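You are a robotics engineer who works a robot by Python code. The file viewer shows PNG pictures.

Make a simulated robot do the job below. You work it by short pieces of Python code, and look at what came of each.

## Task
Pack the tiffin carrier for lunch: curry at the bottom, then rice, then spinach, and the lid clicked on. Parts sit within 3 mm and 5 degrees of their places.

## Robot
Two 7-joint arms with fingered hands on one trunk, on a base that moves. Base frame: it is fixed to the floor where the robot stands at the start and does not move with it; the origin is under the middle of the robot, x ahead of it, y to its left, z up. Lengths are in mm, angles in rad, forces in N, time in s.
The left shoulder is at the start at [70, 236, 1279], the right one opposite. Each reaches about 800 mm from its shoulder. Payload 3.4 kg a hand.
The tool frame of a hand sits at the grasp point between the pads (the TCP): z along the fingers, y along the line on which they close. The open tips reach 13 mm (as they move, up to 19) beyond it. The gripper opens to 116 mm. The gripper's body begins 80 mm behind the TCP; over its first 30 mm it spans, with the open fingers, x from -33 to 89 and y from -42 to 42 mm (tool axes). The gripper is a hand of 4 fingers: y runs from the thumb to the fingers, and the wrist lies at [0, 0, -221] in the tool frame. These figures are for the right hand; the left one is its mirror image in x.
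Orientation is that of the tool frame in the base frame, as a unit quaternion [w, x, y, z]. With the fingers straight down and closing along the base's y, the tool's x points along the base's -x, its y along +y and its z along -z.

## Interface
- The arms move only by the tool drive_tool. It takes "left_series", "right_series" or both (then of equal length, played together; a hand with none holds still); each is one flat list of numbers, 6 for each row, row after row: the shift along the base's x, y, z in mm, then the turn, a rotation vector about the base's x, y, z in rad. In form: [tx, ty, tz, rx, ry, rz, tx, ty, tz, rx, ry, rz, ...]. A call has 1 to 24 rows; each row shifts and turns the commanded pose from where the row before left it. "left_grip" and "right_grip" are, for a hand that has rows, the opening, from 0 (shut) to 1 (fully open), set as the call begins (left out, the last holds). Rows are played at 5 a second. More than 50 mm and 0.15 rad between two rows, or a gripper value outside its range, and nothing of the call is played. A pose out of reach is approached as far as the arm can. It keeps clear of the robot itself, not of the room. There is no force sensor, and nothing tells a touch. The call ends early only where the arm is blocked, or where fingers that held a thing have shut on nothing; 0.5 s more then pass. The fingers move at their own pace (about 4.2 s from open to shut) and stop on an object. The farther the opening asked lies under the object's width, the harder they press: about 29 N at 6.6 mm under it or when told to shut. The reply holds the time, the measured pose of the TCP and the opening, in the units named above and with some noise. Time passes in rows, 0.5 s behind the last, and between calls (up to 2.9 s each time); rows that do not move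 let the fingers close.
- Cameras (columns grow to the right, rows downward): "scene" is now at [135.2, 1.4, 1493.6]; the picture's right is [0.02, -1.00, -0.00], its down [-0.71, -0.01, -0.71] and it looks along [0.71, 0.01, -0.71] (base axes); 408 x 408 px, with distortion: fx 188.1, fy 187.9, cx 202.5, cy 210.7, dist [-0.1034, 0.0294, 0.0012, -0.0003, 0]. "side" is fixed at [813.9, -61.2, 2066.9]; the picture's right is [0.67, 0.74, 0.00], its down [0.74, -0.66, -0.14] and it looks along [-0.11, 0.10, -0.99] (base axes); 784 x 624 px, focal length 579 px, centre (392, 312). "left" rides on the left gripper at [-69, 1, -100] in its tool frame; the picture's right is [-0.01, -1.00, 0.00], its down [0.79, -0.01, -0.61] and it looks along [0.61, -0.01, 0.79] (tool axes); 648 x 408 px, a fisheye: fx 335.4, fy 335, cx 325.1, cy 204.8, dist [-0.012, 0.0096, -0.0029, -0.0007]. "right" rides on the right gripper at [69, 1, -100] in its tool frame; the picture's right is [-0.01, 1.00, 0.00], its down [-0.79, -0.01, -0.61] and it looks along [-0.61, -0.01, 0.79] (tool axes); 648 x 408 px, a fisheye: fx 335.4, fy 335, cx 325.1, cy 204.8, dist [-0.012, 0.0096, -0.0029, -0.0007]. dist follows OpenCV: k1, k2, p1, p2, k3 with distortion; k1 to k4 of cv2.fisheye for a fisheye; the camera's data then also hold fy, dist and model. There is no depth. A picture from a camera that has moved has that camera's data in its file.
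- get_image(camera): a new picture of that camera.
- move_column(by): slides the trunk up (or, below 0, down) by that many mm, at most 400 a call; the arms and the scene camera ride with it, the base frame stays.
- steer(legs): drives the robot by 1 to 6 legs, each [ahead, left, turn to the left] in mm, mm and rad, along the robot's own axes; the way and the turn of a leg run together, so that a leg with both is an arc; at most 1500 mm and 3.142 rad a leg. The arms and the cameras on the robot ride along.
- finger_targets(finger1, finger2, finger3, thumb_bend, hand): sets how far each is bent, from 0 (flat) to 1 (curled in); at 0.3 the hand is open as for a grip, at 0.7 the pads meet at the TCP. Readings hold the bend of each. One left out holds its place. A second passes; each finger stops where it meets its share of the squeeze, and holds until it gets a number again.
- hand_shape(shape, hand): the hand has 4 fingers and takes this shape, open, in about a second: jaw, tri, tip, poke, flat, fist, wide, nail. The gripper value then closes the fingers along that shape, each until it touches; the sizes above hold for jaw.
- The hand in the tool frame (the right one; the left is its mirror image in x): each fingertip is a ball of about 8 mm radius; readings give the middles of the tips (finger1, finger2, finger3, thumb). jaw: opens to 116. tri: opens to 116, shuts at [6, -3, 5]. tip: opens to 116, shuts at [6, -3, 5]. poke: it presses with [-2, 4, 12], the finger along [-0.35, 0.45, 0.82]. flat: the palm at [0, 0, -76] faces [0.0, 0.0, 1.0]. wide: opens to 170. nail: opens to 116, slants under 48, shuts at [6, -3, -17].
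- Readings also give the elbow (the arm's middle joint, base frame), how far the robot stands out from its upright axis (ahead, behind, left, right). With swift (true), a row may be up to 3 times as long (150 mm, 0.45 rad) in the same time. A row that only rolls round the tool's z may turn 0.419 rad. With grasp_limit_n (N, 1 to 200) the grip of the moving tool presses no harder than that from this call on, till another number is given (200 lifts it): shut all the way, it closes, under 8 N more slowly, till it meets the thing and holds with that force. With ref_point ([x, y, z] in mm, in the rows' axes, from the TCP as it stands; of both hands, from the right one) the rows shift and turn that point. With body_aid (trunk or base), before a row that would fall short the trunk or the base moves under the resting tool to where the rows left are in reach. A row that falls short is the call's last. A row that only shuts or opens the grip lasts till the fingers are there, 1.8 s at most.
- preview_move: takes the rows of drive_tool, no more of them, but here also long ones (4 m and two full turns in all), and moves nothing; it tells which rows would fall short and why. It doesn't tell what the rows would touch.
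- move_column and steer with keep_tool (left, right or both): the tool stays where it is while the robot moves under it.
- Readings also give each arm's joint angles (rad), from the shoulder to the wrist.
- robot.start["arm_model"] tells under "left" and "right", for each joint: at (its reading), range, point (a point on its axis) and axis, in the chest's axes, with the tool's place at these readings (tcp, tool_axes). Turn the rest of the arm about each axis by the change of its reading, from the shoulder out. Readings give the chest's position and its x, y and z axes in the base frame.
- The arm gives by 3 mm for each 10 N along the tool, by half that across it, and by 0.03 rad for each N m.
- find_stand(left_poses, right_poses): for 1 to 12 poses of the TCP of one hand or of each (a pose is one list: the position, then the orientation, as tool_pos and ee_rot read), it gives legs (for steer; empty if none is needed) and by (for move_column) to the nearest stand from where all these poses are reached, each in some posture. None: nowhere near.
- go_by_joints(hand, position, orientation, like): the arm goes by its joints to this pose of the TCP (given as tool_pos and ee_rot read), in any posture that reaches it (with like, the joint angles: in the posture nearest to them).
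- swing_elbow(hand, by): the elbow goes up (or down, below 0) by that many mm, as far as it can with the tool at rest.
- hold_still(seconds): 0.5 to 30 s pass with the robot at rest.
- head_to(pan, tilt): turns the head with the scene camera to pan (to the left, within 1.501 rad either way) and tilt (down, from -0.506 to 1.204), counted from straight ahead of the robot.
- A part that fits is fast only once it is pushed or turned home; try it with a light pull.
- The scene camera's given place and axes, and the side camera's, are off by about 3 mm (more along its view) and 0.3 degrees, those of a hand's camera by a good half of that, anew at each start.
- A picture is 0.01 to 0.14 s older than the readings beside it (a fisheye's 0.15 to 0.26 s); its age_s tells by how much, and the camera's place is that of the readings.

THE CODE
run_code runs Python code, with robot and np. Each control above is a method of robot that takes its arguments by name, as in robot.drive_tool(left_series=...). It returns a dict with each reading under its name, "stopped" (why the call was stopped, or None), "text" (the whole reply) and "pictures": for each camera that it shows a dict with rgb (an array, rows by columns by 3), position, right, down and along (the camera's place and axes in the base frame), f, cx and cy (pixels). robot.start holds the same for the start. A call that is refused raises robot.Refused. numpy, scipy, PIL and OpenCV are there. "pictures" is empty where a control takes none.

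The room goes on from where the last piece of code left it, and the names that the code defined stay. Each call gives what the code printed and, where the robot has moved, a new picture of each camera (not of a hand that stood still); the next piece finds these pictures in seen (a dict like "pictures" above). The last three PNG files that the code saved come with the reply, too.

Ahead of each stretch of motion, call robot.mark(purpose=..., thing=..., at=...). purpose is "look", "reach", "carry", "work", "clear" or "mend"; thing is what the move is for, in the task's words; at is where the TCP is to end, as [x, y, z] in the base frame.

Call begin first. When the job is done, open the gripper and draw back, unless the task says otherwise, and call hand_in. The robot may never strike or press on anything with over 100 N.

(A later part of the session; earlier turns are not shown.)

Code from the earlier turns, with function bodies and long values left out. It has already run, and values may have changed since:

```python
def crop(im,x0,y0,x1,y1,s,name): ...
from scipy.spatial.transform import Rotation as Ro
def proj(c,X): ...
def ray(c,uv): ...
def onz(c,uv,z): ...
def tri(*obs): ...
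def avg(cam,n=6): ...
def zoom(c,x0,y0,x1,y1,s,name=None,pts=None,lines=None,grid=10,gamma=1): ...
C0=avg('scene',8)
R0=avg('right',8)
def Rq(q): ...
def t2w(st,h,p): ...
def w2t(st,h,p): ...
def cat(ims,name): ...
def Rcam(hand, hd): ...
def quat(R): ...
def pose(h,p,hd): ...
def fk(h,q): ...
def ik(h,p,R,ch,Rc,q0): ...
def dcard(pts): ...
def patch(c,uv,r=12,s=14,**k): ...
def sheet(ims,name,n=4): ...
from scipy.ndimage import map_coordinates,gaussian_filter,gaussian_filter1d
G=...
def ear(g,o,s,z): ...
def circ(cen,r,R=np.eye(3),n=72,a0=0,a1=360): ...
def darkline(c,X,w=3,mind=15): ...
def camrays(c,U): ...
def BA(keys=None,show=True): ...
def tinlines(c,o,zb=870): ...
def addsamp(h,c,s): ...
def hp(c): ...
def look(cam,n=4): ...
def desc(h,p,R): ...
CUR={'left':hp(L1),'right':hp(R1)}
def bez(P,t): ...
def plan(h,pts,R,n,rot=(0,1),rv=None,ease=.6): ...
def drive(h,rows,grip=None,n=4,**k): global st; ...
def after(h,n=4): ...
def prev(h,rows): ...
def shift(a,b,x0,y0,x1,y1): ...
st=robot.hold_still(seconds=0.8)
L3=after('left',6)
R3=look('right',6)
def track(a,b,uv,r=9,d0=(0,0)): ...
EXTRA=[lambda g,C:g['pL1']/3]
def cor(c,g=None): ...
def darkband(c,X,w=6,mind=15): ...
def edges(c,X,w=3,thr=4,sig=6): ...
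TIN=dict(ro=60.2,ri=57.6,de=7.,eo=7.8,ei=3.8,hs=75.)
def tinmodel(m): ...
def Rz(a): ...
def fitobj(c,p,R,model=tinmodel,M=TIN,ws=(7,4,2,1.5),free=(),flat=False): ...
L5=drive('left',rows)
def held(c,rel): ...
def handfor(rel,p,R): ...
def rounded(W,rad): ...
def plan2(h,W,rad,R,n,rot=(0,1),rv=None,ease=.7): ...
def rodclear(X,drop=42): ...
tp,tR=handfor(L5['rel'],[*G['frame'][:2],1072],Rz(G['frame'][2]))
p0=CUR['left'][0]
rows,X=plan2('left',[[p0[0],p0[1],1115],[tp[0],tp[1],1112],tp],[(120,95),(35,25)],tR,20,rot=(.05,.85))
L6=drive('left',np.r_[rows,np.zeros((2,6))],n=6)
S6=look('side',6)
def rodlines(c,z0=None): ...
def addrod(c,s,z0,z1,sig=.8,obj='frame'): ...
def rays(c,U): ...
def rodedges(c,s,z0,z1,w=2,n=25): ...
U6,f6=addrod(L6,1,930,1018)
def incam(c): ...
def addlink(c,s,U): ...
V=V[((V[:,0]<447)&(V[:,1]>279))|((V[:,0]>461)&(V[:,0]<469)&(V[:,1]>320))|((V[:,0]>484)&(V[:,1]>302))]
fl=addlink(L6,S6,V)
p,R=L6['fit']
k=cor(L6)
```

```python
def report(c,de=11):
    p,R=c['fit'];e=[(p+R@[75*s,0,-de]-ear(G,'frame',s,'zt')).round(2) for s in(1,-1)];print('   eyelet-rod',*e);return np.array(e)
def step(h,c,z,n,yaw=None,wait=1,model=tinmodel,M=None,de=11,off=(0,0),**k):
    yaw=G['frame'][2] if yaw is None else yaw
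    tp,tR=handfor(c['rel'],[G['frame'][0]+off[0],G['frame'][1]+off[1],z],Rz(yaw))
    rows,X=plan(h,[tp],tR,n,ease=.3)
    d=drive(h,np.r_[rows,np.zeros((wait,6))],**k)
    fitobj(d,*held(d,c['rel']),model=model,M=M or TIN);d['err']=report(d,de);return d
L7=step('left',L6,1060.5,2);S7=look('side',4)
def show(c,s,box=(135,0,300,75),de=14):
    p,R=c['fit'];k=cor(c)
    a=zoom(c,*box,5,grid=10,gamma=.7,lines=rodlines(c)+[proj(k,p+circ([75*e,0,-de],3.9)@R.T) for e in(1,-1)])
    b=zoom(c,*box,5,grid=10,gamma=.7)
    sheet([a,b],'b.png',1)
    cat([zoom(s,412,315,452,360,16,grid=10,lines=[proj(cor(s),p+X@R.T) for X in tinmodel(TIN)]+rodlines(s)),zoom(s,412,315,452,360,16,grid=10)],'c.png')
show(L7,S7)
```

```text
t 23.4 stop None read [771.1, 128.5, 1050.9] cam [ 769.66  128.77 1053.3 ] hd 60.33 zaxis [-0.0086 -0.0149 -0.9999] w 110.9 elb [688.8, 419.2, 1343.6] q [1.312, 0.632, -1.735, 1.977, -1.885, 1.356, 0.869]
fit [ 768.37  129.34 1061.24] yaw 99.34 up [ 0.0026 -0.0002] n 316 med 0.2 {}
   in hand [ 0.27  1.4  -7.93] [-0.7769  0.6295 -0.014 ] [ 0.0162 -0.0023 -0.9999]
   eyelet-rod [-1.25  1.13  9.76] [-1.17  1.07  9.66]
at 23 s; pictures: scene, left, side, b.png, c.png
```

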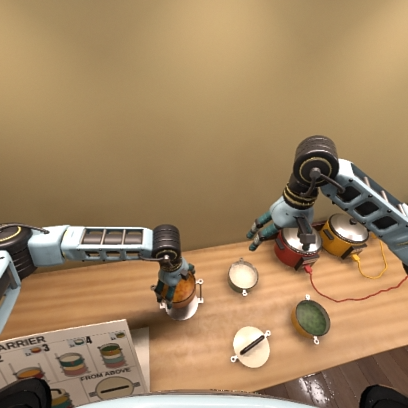

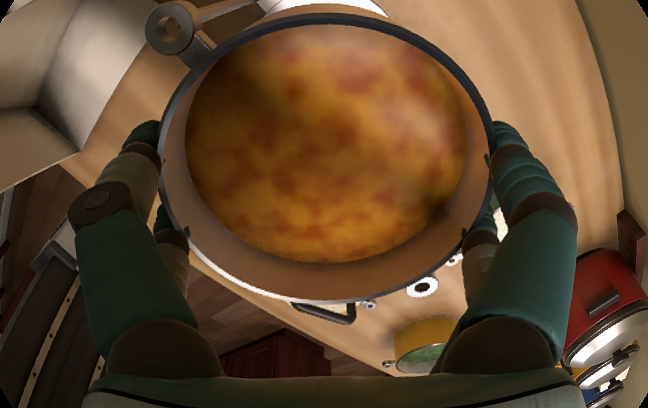

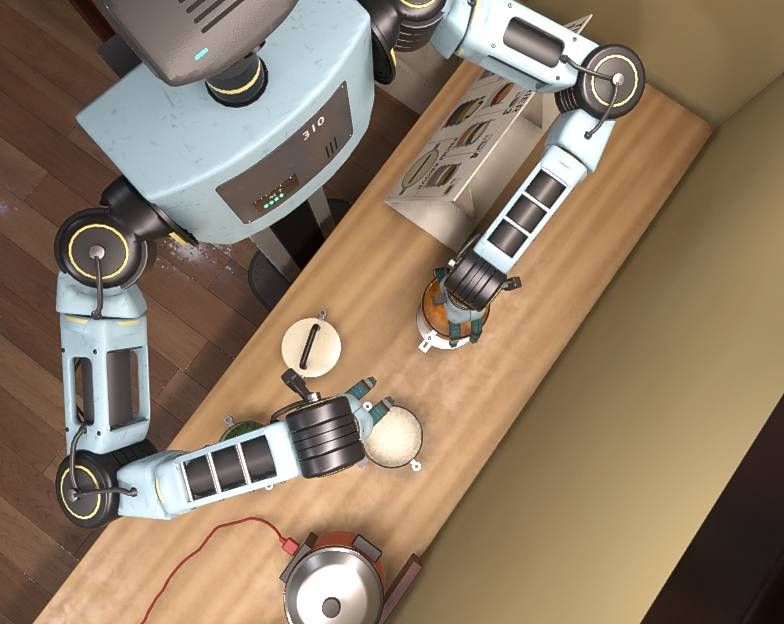

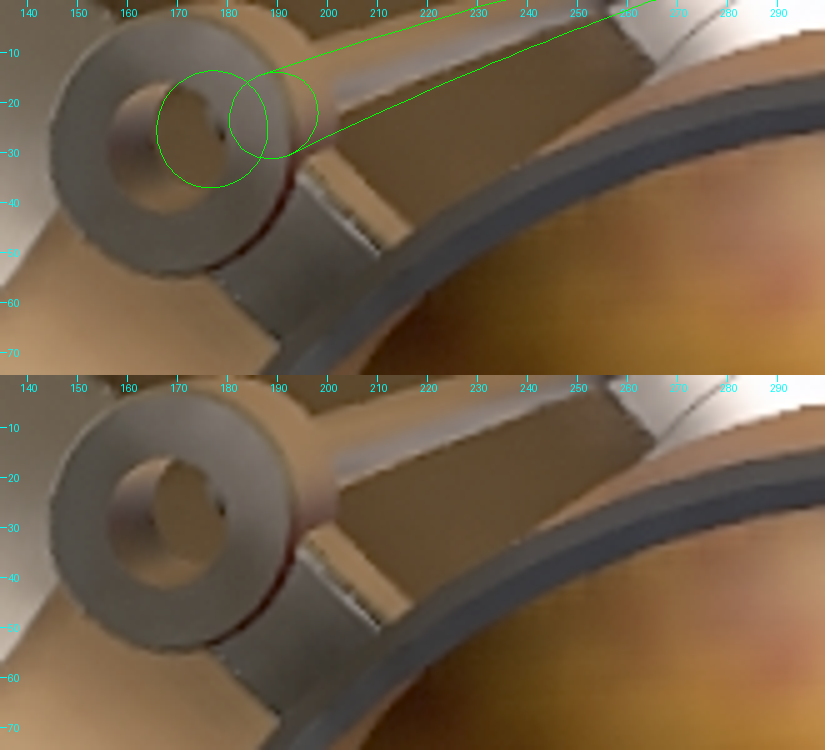

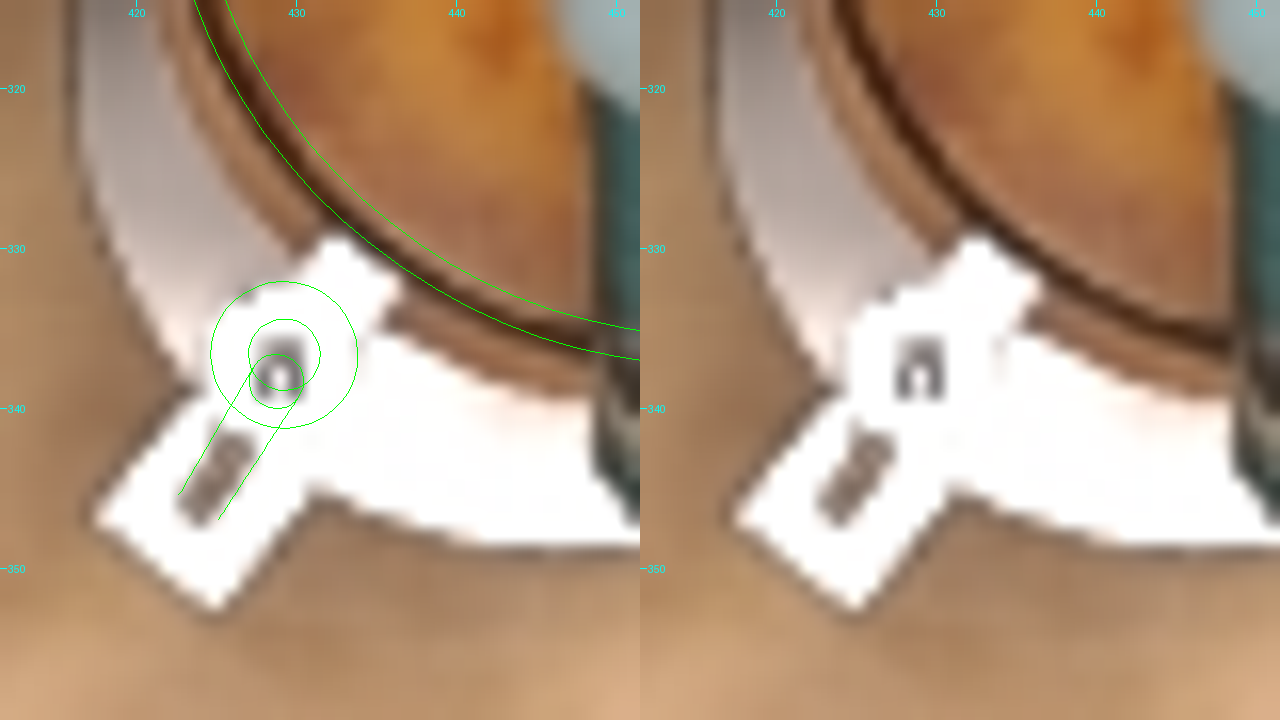

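```python
def settle(h,c,t=0.6,model=tinmodel,M=None,de=11):
    global st
    st=robot.hold_still(seconds=t);d=after(h);fitobj(d,*held(d,c['rel']),model=model,M=M or TIN);d['err']=report(d,de);return d
print(L7['age_s'],L6['age_s'])
L8=settle('left',L7);S8=look('side',4);show(L8,S8)
```

```text
0.199 0.226
t 24.0 stop None read [771.2, 128.5, 1051.0] cam [ 769.77  128.77 1053.4 ] hd 60.33 zaxis [-0.0085 -0.0149 -0.9999] w 110.9 elb [688.8, 419.2, 1343.6] q [1.312, 0.632, -1.735, 1.977, -1.885, 1.356, 0.869]
fit [ 768.5   129.34 1061.3 ] yaw 99.37 up [0.0026 0.0002] n 317 med 0.21 {}
   in hand [ 0.27  1.39 -7.89] [-0.7766  0.6299 -0.0136] [ 0.0158 -0.0021 -0.9999]
   eyelet-rod [-1.16  1.11  9.79] [-1.    1.07  9.75]
at 24 s; pictures: scene, side, b.png, c.png
```

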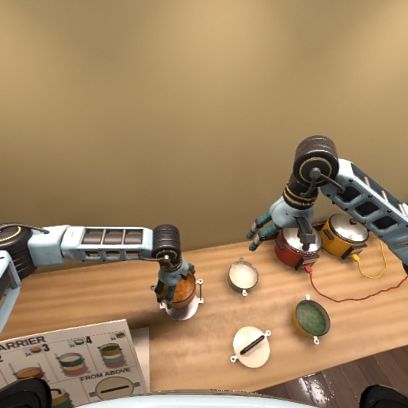

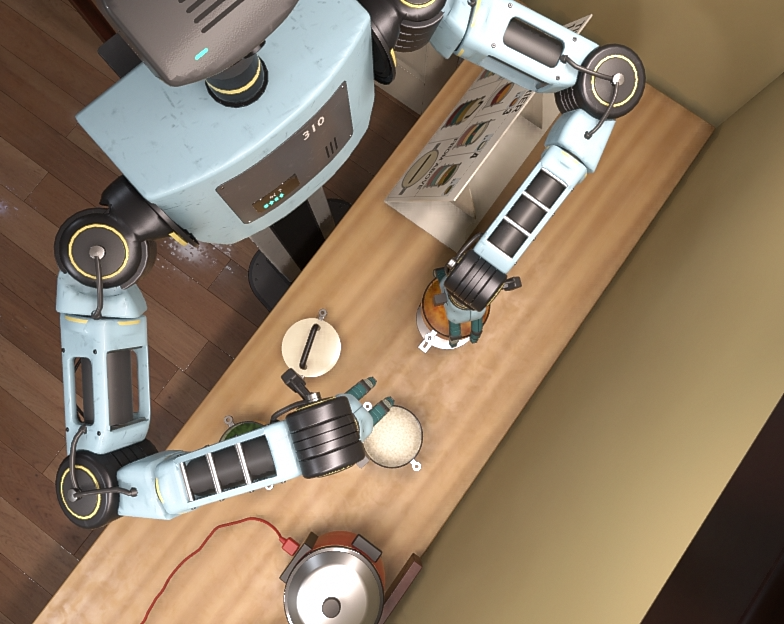

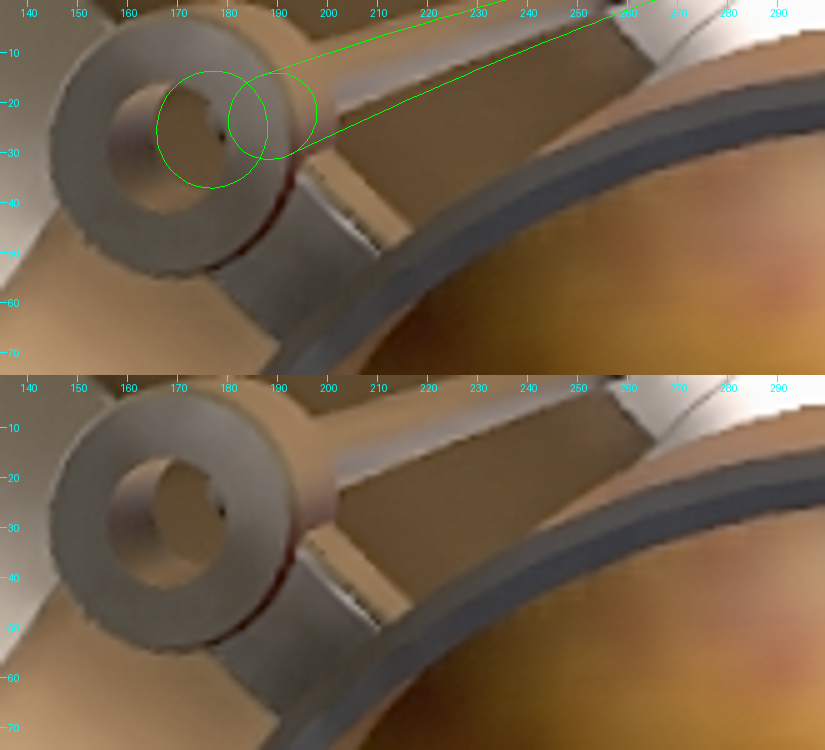

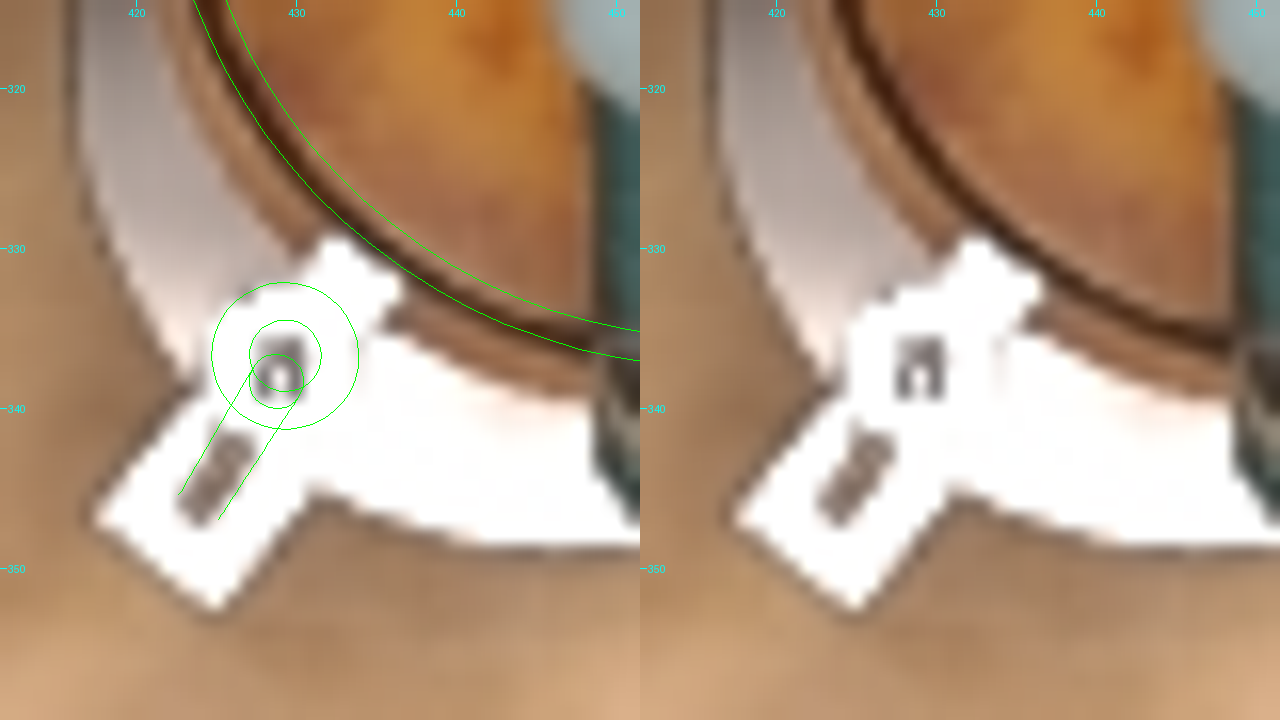

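```python
def freepose(c,key,sp=1.0,sr=2.5):
    c['key']=key;G[key]=np.zeros(6);EXTRA.append(lambda g,C:g[key]/np.array([sp]*3+[sr]*3))
for c,k in((L3,'pL3'),(L6,'pL6'),(R0,'pR0'),(R3,'pR3'),(C0,'pC0'),(L8,'pL8')): freepose(c,k)
def rodedges(c,s,z0,z1,w=None,n=25):
    k=cor(c);t=ear(G,'frame',s,'zt');d=t-k['position'];a=np.cross(d,[0,0,1]);a/=np.linalg.norm(a);out=[]
    for e in(1,-1):
        E_=edges(k,np.array([ear(G,'frame',s,z)+3*e*a for z in np.linspace(z0,z1,n)]),w or RW,thr=2.5)
        out.append(np.array([q[1] for q in E_]).reshape(-1,2))
    return out
def addrodpts(c,s,UU,sig=.8,obj='frame'):
    DD=[camrays(c,np.array(U).reshape(-1,2)) for U in UU]
    def fn(g,C):
        k=C(c);t=ear(g,obj,s,'zt')[:2]-k['position'][:2];r=[]
        for e,D in zip((1,-1),DD):
            d=D@np.c_[k['right'],k['down'],k['along']].T;hn=np.hypot(d[:,0],d[:,1]);dist=np.linalg.norm(t)/hn
            r+=list((((d[:,0]*t[1]-d[:,1]*t[0])/hn)-e*g['rod'][0])/(dist/c['f'])/sig)
        return r
    EXTRA.append(fn);return fn
def lineedge(c,a,b,n=14,w=2):
    a=np.array(a,float);b=np.array(b,float);t=(b-a)/np.linalg.norm(b-a);nn=np.array([t[1],-t[0]]);im=np.sqrt(c['rgb'].astype(float))*16;s=np.linspace(-w-1,w+1,int((w+1)*20)+1);out=[]
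    for u in np.linspace(a,b,n):
        q=u+s[:,None]*nn;p=np.sqrt(sum((gaussian_filter1d(map_coordinates(im[...,ch],[q[:,1],q[:,0]],order=1,mode='nearest'),6,order=1,mode='nearest'))**2 for ch in range(3)))
        out.append(q[10+p[10:-10].argmax()])
    return np.array(out)
print([len(u) for u in rodedges(L6,1,930,1018,w=2)])
lo=lineedge(L8,(204,21.3),(248,3));up=lineedge(L8,(202,6),(214,2),6)
f8=addrodpts(L8,1,[lo,up]);print(np.round(f8(G,cor),1))
if np.abs(f8(G,cor)).max()>12: EXTRA.pop();f8=addrodpts(L8,1,[up,lo]);print('swapped',np.round(f8(G,cor),1))
p,R=L8['fit']
V=darkline(cor(S8),circ(p,58.9,R,n=120),w=2.5);V=V[((V[:,0]<447)&(V[:,1]>279))|((V[:,0]>461)&(V[:,0]<469)&(V[:,1]>320))|((V[:,0]>484)&(V[:,1]>302))]
fl8=addlink(L8,S8,V);ic=incam(L8);BA()
def refit(c,ic):
    k=cor(c);A=np.c_[k['right'],k['down'],k['along']];c['fit']=(k['position']+A@ic[0],A@ic[1]);a,b=hp(c);c['rel']=(b.T@(c['fit'][0]-a),b.T@c['fit'][1])
refit(L8,ic);report(L8);print(L8['fit'][1][:,2]);show(L8,S8)
print(np.round(f8(G,cor),1),np.round(fl8(G,cor),1))
```

```text
[0, 18]
[-14.7 -14.5 -14.2 -13.7 -13.4 -12.8 -12.4 -12.3 -11.7 -11.5 -10.9 -10.3
 -10.1  -9.8  21.3  20.6  20.2  20.1  20.1  19.3]
swapped [3.7 3.4 3.3 3.6 3.9 3.5 3.2 3.  2.7 2.7 2.5 2.6 2.6 2.1 2.1 1.9 1.9 2.
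 1.7 1.5]
side [ 0.08  0.26  1.18  1.09  0.03 -1.55] [1.78 1.99 2.47 1.79 1.46 1.93]
scene [ 0.02  0.16 -7.56  1.05  2.79  2.86] [1.81 1.98 2.   2.66 2.31 1.86]
left [-0.96 -0.39  1.8  -3.83  1.95  1.06] [1.22 1.23 1.61 2.14 2.33 2.16]
right [ 0.62  1.54 -0.12 -1.86 -1.15 -0.73] [1.26 1.7  1.46 2.34 1.93 1.97]
frame [770.43 129.46  99.29] [1.23 1.1  0.13]
curry [801.8  366.86 137.11] [1.31 1.27 0.14]
rice [ 870.13 -112.57  177.98] [1.4  1.3  0.21]
spin [ 707.28 -340.31  171.98] [1.55 1.61 0.2 ]
lid [ 628.9  -118.39  120.29] [1.36 1.24 0.2 ]
hs [74.91] [0.18]
ze [916.09] [1.82]
zr [923.05] [1.82]
rr [58.76] [0.15]
zt [1041.98] [1.71]
zp [878.35] [1.96]
zl [884.87] [1.85]
pL1 [ 1.31 -4.37 -0.92 -1.94 -0.37  0.63] [1.48 1.52 1.41 2.42 2.17 1.93]
rod [2.92] [0.08]
pL3 [-0.03  0.72 -0.74 -0.8   2.44  1.09] [0.82 1.04 1.04 2.1  2.49 2.03]
pL6 [-0.77 -0.38  0.34  0.33 -0.57 -0.04] [0.75 0.87 0.89 2.06 2.49 2.49]
pR0 [ 0.08 -0.29  0.18 -2.9   0.09  0.33] [0.87 0.97 0.85 2.9  1.93 1.79]
pR3 [ 0.17  1.16 -0.21  0.84 -0.88 -0.87] [0.84 1.33 0.83 2.18 1.92 1.76]
pC0 [ 0.06 -0.02 -0.03  0.02  0.19  0.55] [0.92 0.92 0.95 1.58 1.44 2.11]
pL8 [ 0.15 -0.12  1.   -0.08  0.2  -0.73] [0.71 0.83 1.08 2.06 2.4  2.62]
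rms px 0.172
right ('curry', 1, 'ze', (np.float64(639.39), np.float64(59.44))) [0.73 0.22]
right ('curry', -1, 'ze', (np.float64(590.41), np.float64(106.13))) [0.53 0.08]
   eyelet-rod [-1.02 -0.02  7.7 ] [-0.79 -0.16  7.47]
[ 4.50393550e-03 -8.43144303e-04  9.99989524e-01]
[ 0.3  0.   0.   0.4  0.8  0.4  0.2  0.  -0.1 -0.  -0.1  0.   0.1 -0.2
 -0.2 -0.3 -0.2 -0.  -0.2 -0.3] [-0.2  0.1 -0.7 -0.2 -0.1 -0.2 -0.4 -0.3 -0.4 -0.5 -0.3 -0.4 -0.5 -0.4
 -0.  -0.3 -0.6 -0.4 -0.1 -0.4 -0.2 -0.3 -0.1 -0.4  0.1 -0.3 -0.3 -0.4
 -0.2 -0.1  0.1  0.3 -0.4 -0.2 -0.4  0.2  0.6  0.4  0.2  0.2 -0.2  0.2
  0.3  0.1 -0.4 -0.7 -1.  -0.8 -0.7 -0.8 -0.3 -0.6 -0.6 -0.5 -0.4 -0.6]
at 24 s; pictures: b.png, c.png
```

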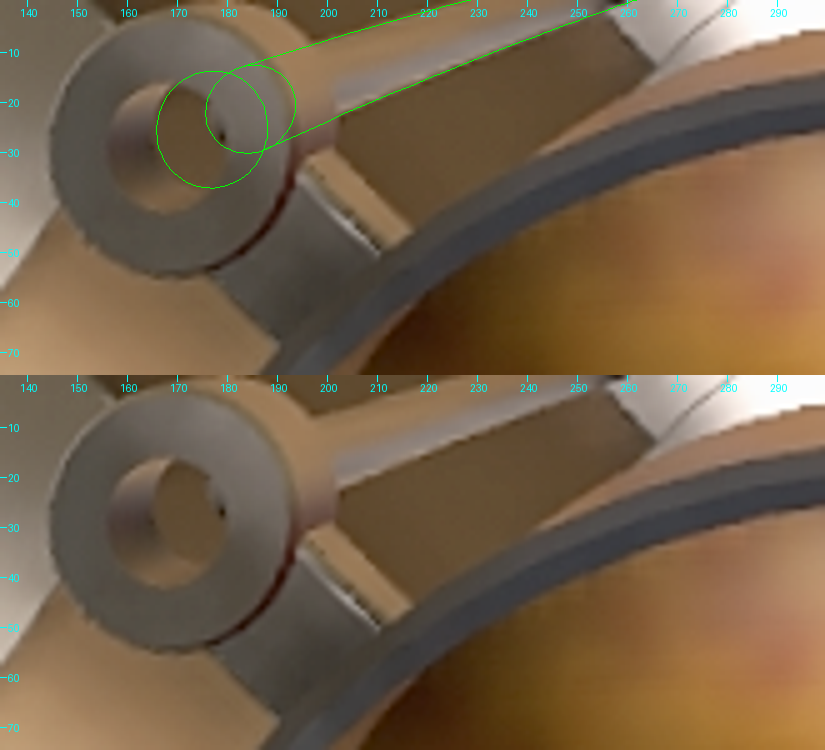

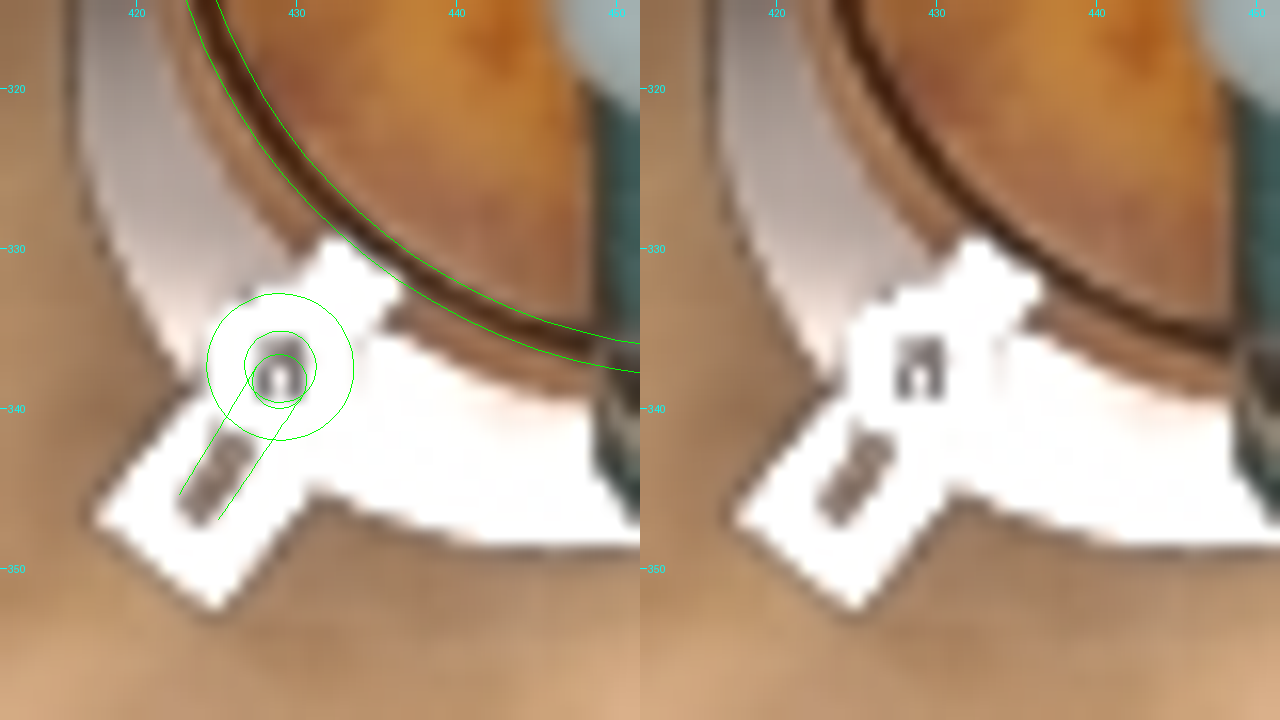

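```python
rows=np.zeros((3,6));rows[:,2]=[-2,-3.5,-4.5];rows[0,:2]=[0.9,0.1]
L9=drive('left',rows);fitobj(L9,*held(L9,L8['rel']));report(L9);S9=look('side',4);show(L9,S9)
```

```text
t 25.3 stop None read [771.7, 128.6, 1041.0] cam [ 771.45  129.43 1042.66] hd 60.29 zaxis [-0.0093 -0.0155 -0.9998] w 110.4 elb [688.8, 416.4, 1340.2] q [1.295, 0.625, -1.744, 1.953, -1.902, 1.339, 0.86]
fit [ 771.23  130.49 1050.76] yaw 99.2 up [ 0.0038 -0.0026] n 313 med 0.19 {}
   in hand [-0.67  0.72 -8.11] [-0.778  0.628 -0.017] [ 0.0184 -0.0042 -0.9998]
   eyelet-rod [ 0.86  1.17 -1.98] [ 0.66  0.96 -2.46]
at 25 s; pictures: scene, left, side, b.png, c.png
```

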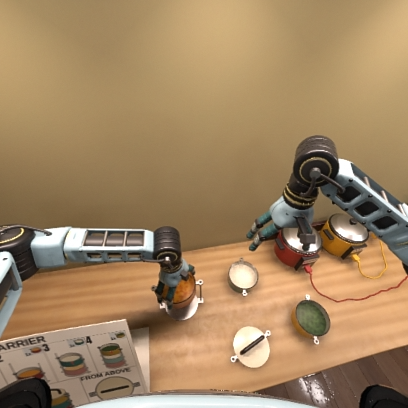

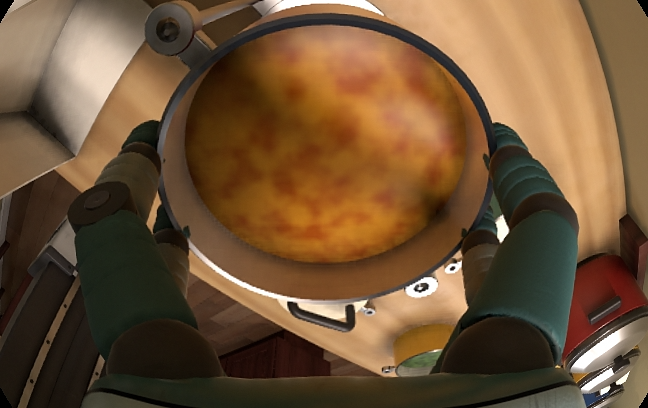

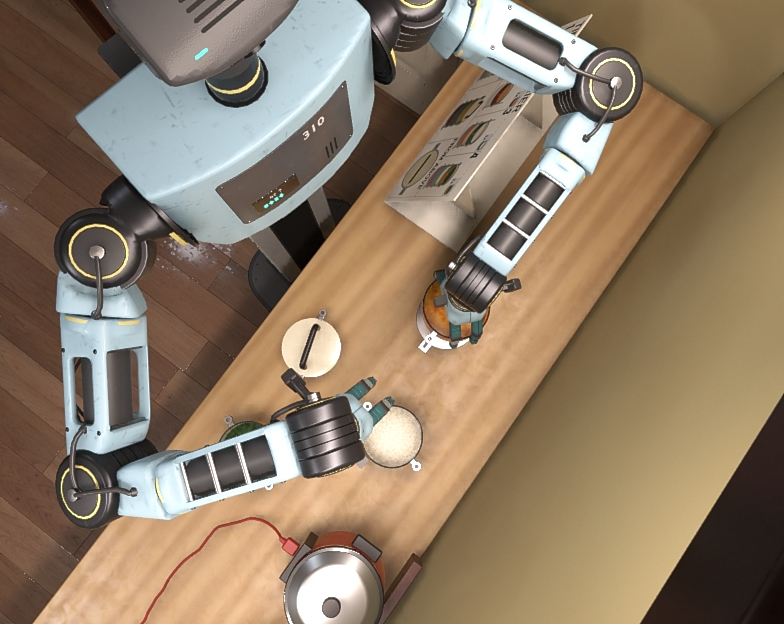

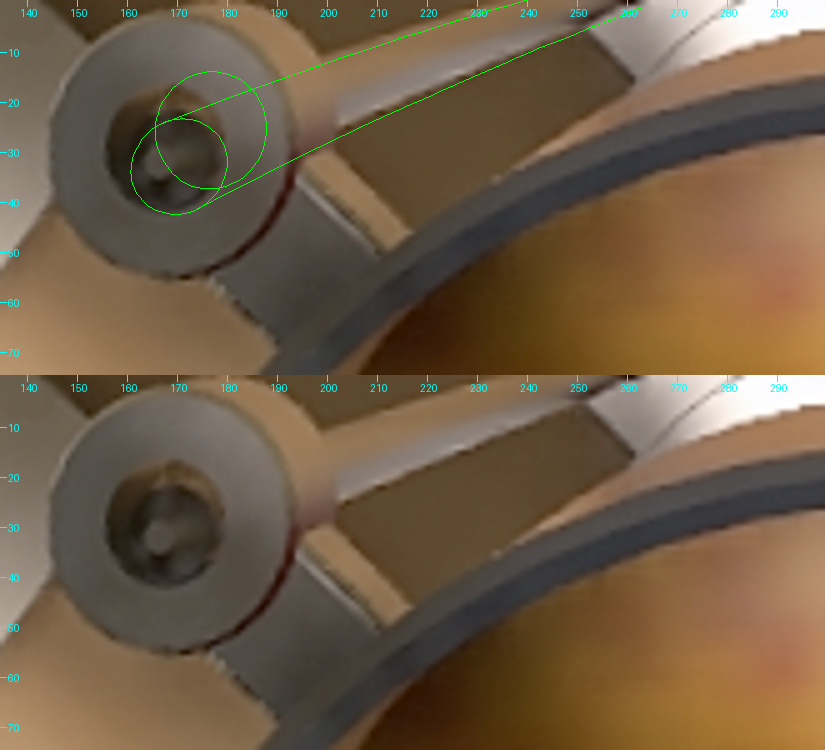

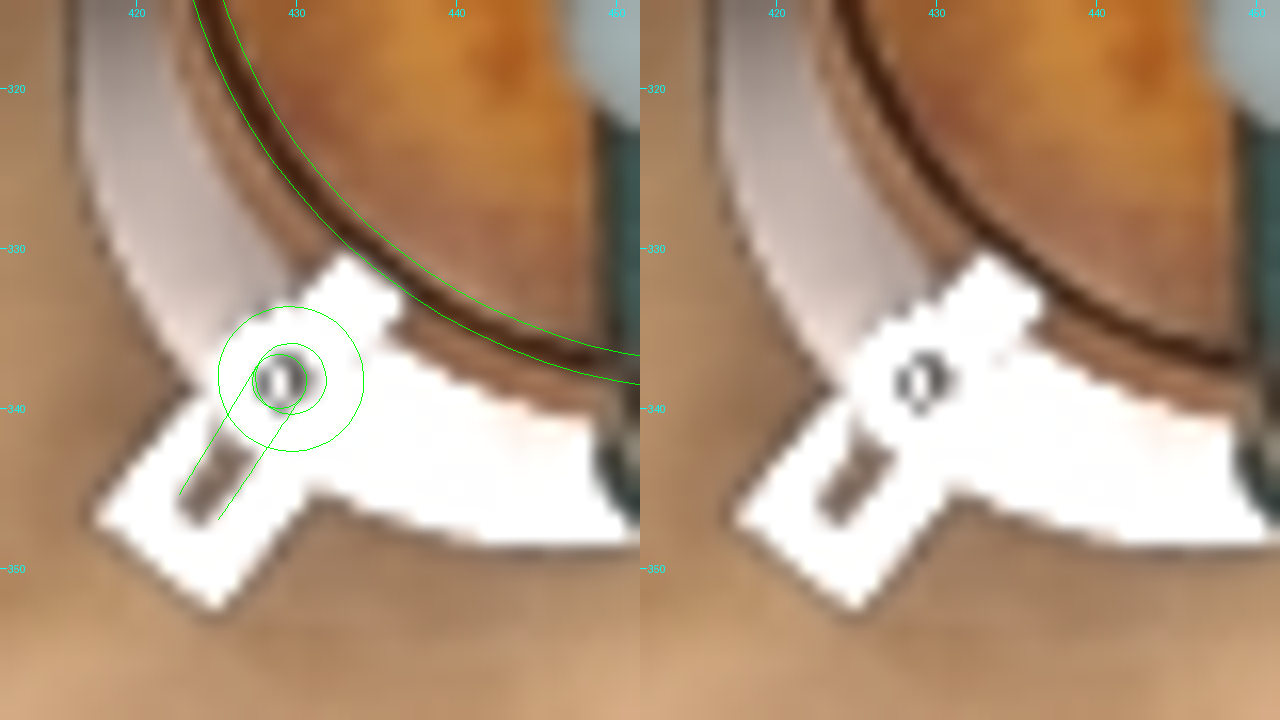

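```python
def armpts(h):
    Rc=np.array(st['chest axes']).T;return fk(h,st[h+'_joint angles'])[2]@Rc.T+st['chest position']
rows,X=plan('left',[CUR['left'][0]+[-.4,-.3,-105]],CUR['left'][1],10)
L10=drive('left',rows);fitobj(L10,*held(L10,L9['rel']));report(L10);S10=look('side',4)
print('card',dcard(armpts('left')))
zoom(L10,0,0,648,408,2.2,'a.png',grid=50,lines=L10['lines']+rodlines(L10,940))
p,R=L10['fit'];zoom(S10,400,260,510,365,9,'c.png',lines=[proj(cor(S10),p+X@R.T) for X in tinmodel(TIN)]+rodlines(S10))
R4=look('right');zoom(R4,430,0,648,125,6,'b.png')
```

```text
t 28.0 stop None read [771.3, 128.1, 934.5] cam [770.89 129.12 936.86] hd 60.34 zaxis [-0.0104 -0.0133 -0.9999] w 110.2 elb [684.4, 388.0, 1291.9] q [1.122, 0.52, -1.854, 1.702, -2.054, 1.141, 0.817]
fit [770.73 130.28 945.01] yaw 99.3 up [ 0.0024 -0.0059] n 301 med 0.21 {}
   in hand [-0.79  0.72 -8.16] [-0.7774  0.6288 -0.0176] [ 0.0206 -0.0026 -0.9998]
   eyelet-rod [   0.25    0.97 -107.51] [   0.31    0.8  -108.44]
card 122.44313897015647
at 28 s; pictures: scene, left, side, a.png, c.png, b.png
```

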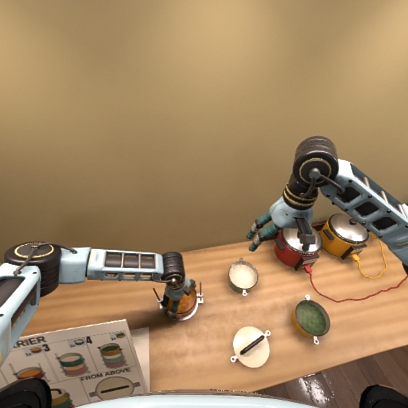

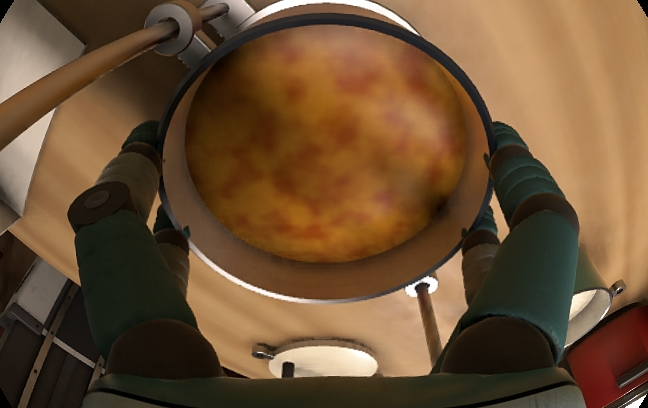

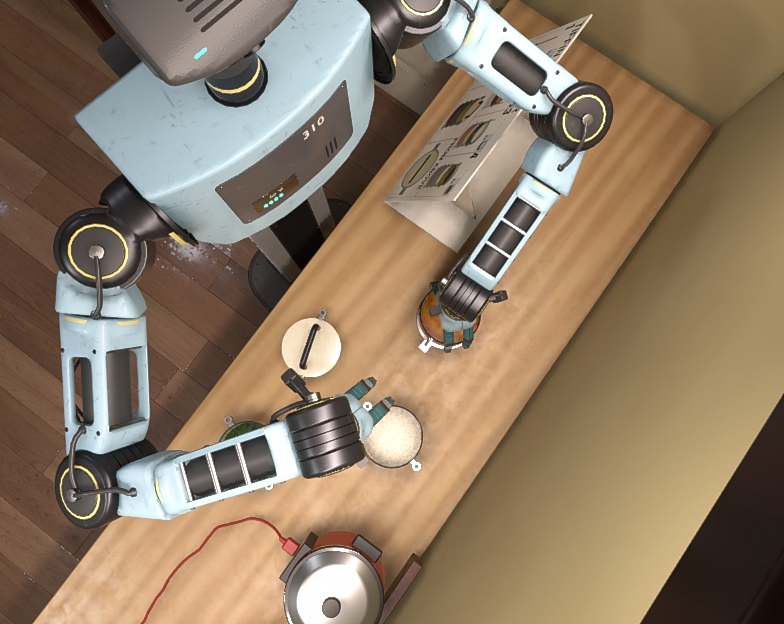

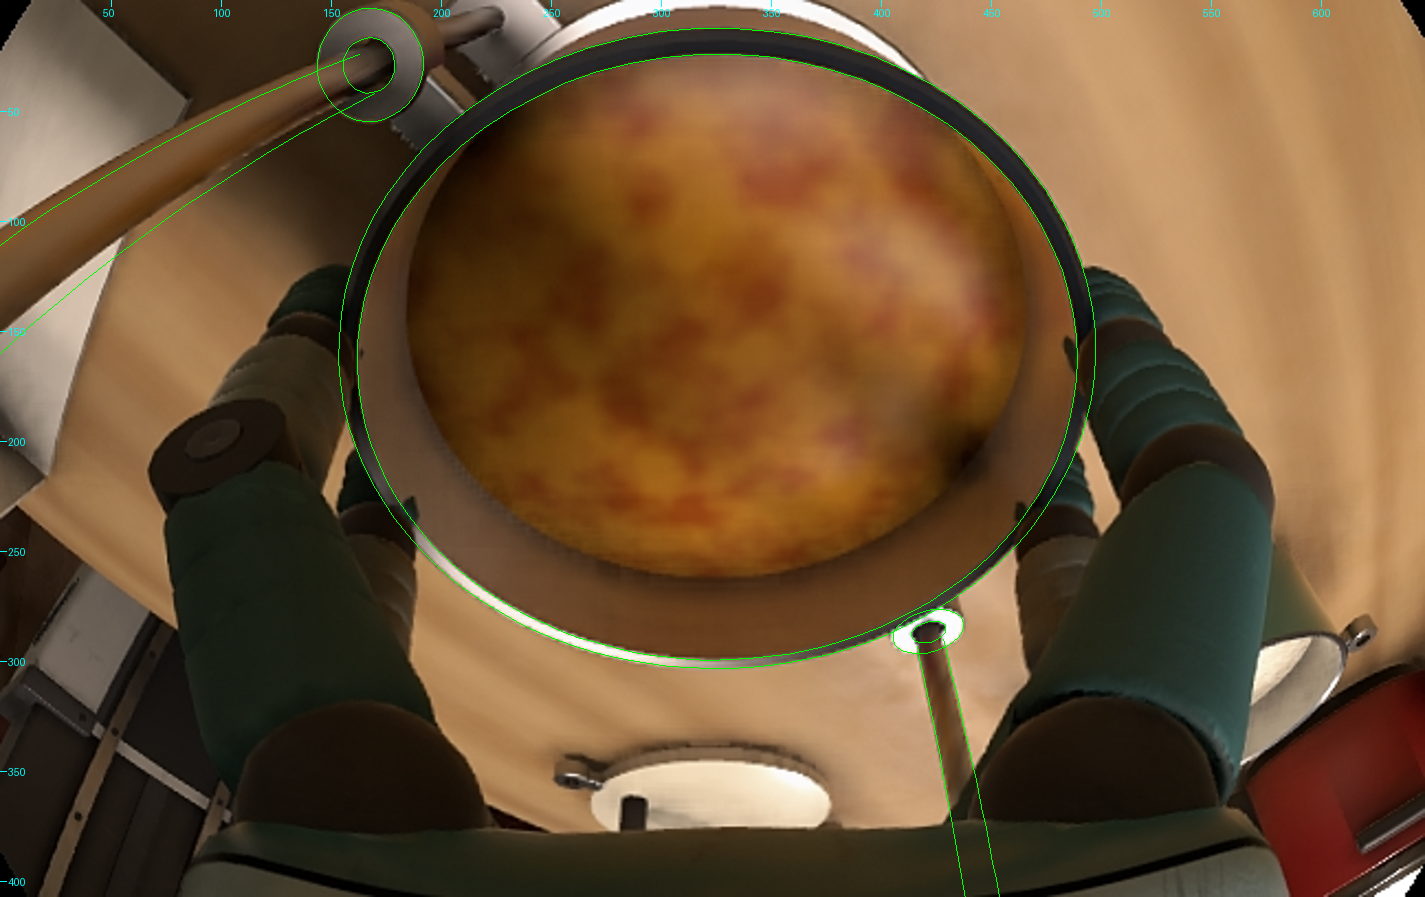

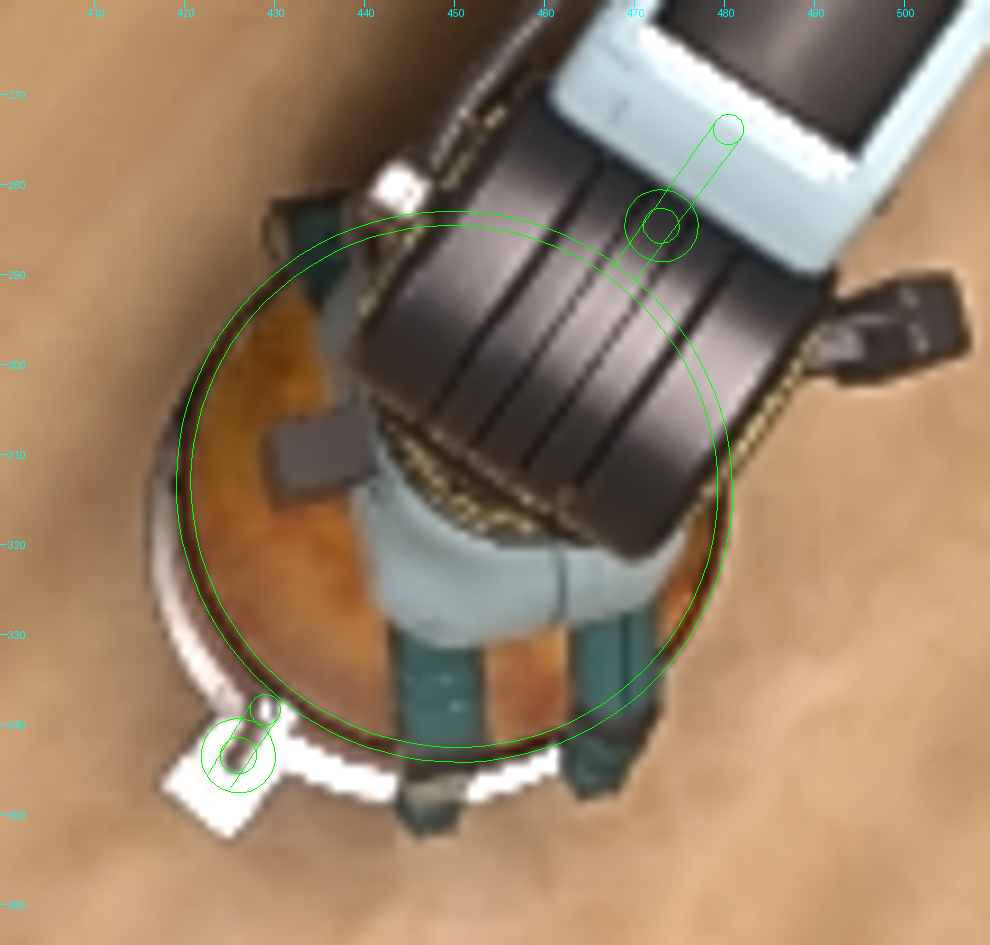

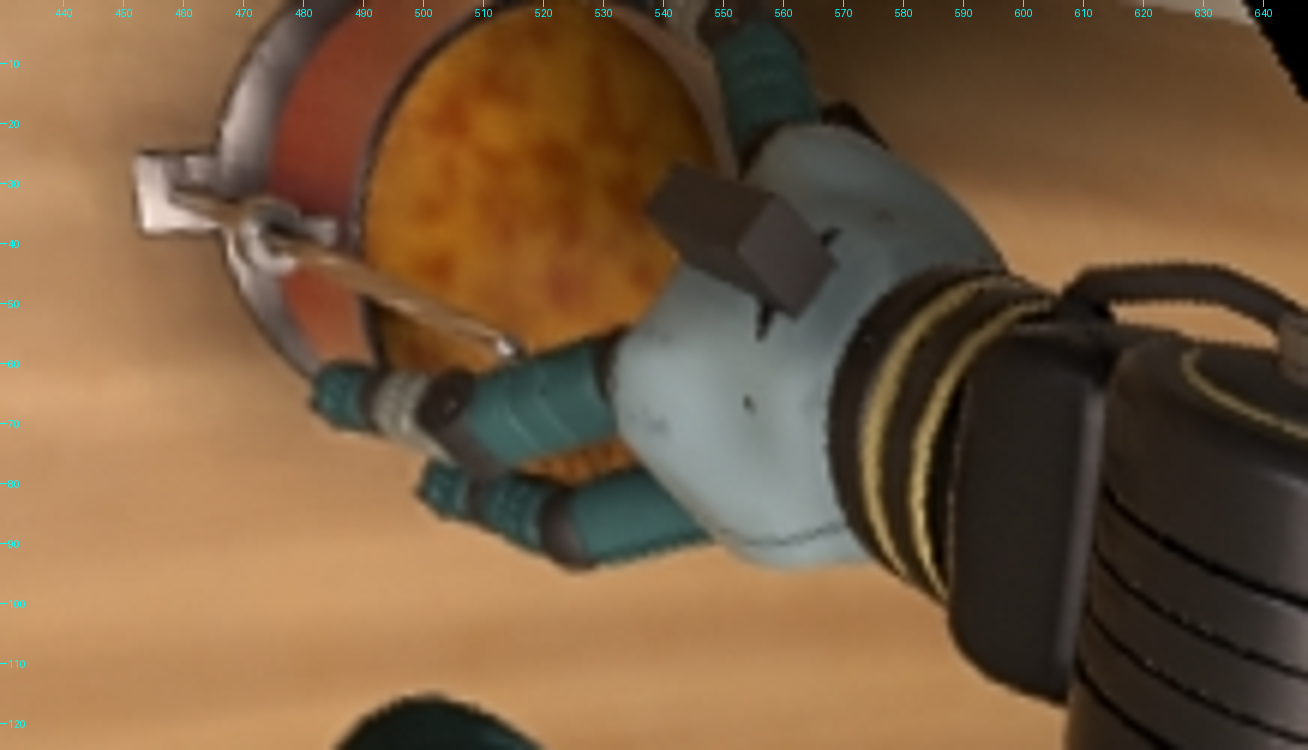

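```python
rows=np.zeros((4,6));rows[:,2]=[-8,-7,-4,-3]
z0=CUR['left'][0][2]
L11=drive('left',rows);fitobj(L11,*held(L11,L10['rel']));report(L11);print('moved',CUR['left'][0][2]-z0,'card',dcard(armpts('left')))
p,R=L11['fit'];k=cor(L11)
zoom(L11,100,0,460,120,4,'a.png',grid=50,lines=rodlines(L11),gamma=.7)
R4=look('right');zoom(R4,430,0,560,90,9,'b.png')
zoom(L10,240,325,400,385,8,'c.png')
```

```text
t 29.5 stop None read [772.0, 129.1, 918.9] cam [769.56 128.22 920.89] hd 60.31 zaxis [-0.0053 -0.0166 -0.9998] w 110.3 elb [682.5, 383.9, 1286.5] q [1.089, 0.497, -1.862, 1.642, -2.072, 1.105, 0.801]
fit [769.36 129.42 929.25] yaw 99.24 up [-0.001  -0.0005] n 300 med 0.2 {}
   in hand [-0.8   0.75 -8.37] [-0.7778  0.6284 -0.0158] [ 0.0179 -0.003  -0.9998]
   eyelet-rod [-1.0100e+00  7.0000e-02 -1.2372e+02] [  -1.11   -0.13 -123.76]
moved -15.971002845658973 card 112.53354877949435
at 29 s; pictures: scene, left, side, a.png, b.png, c.png
```

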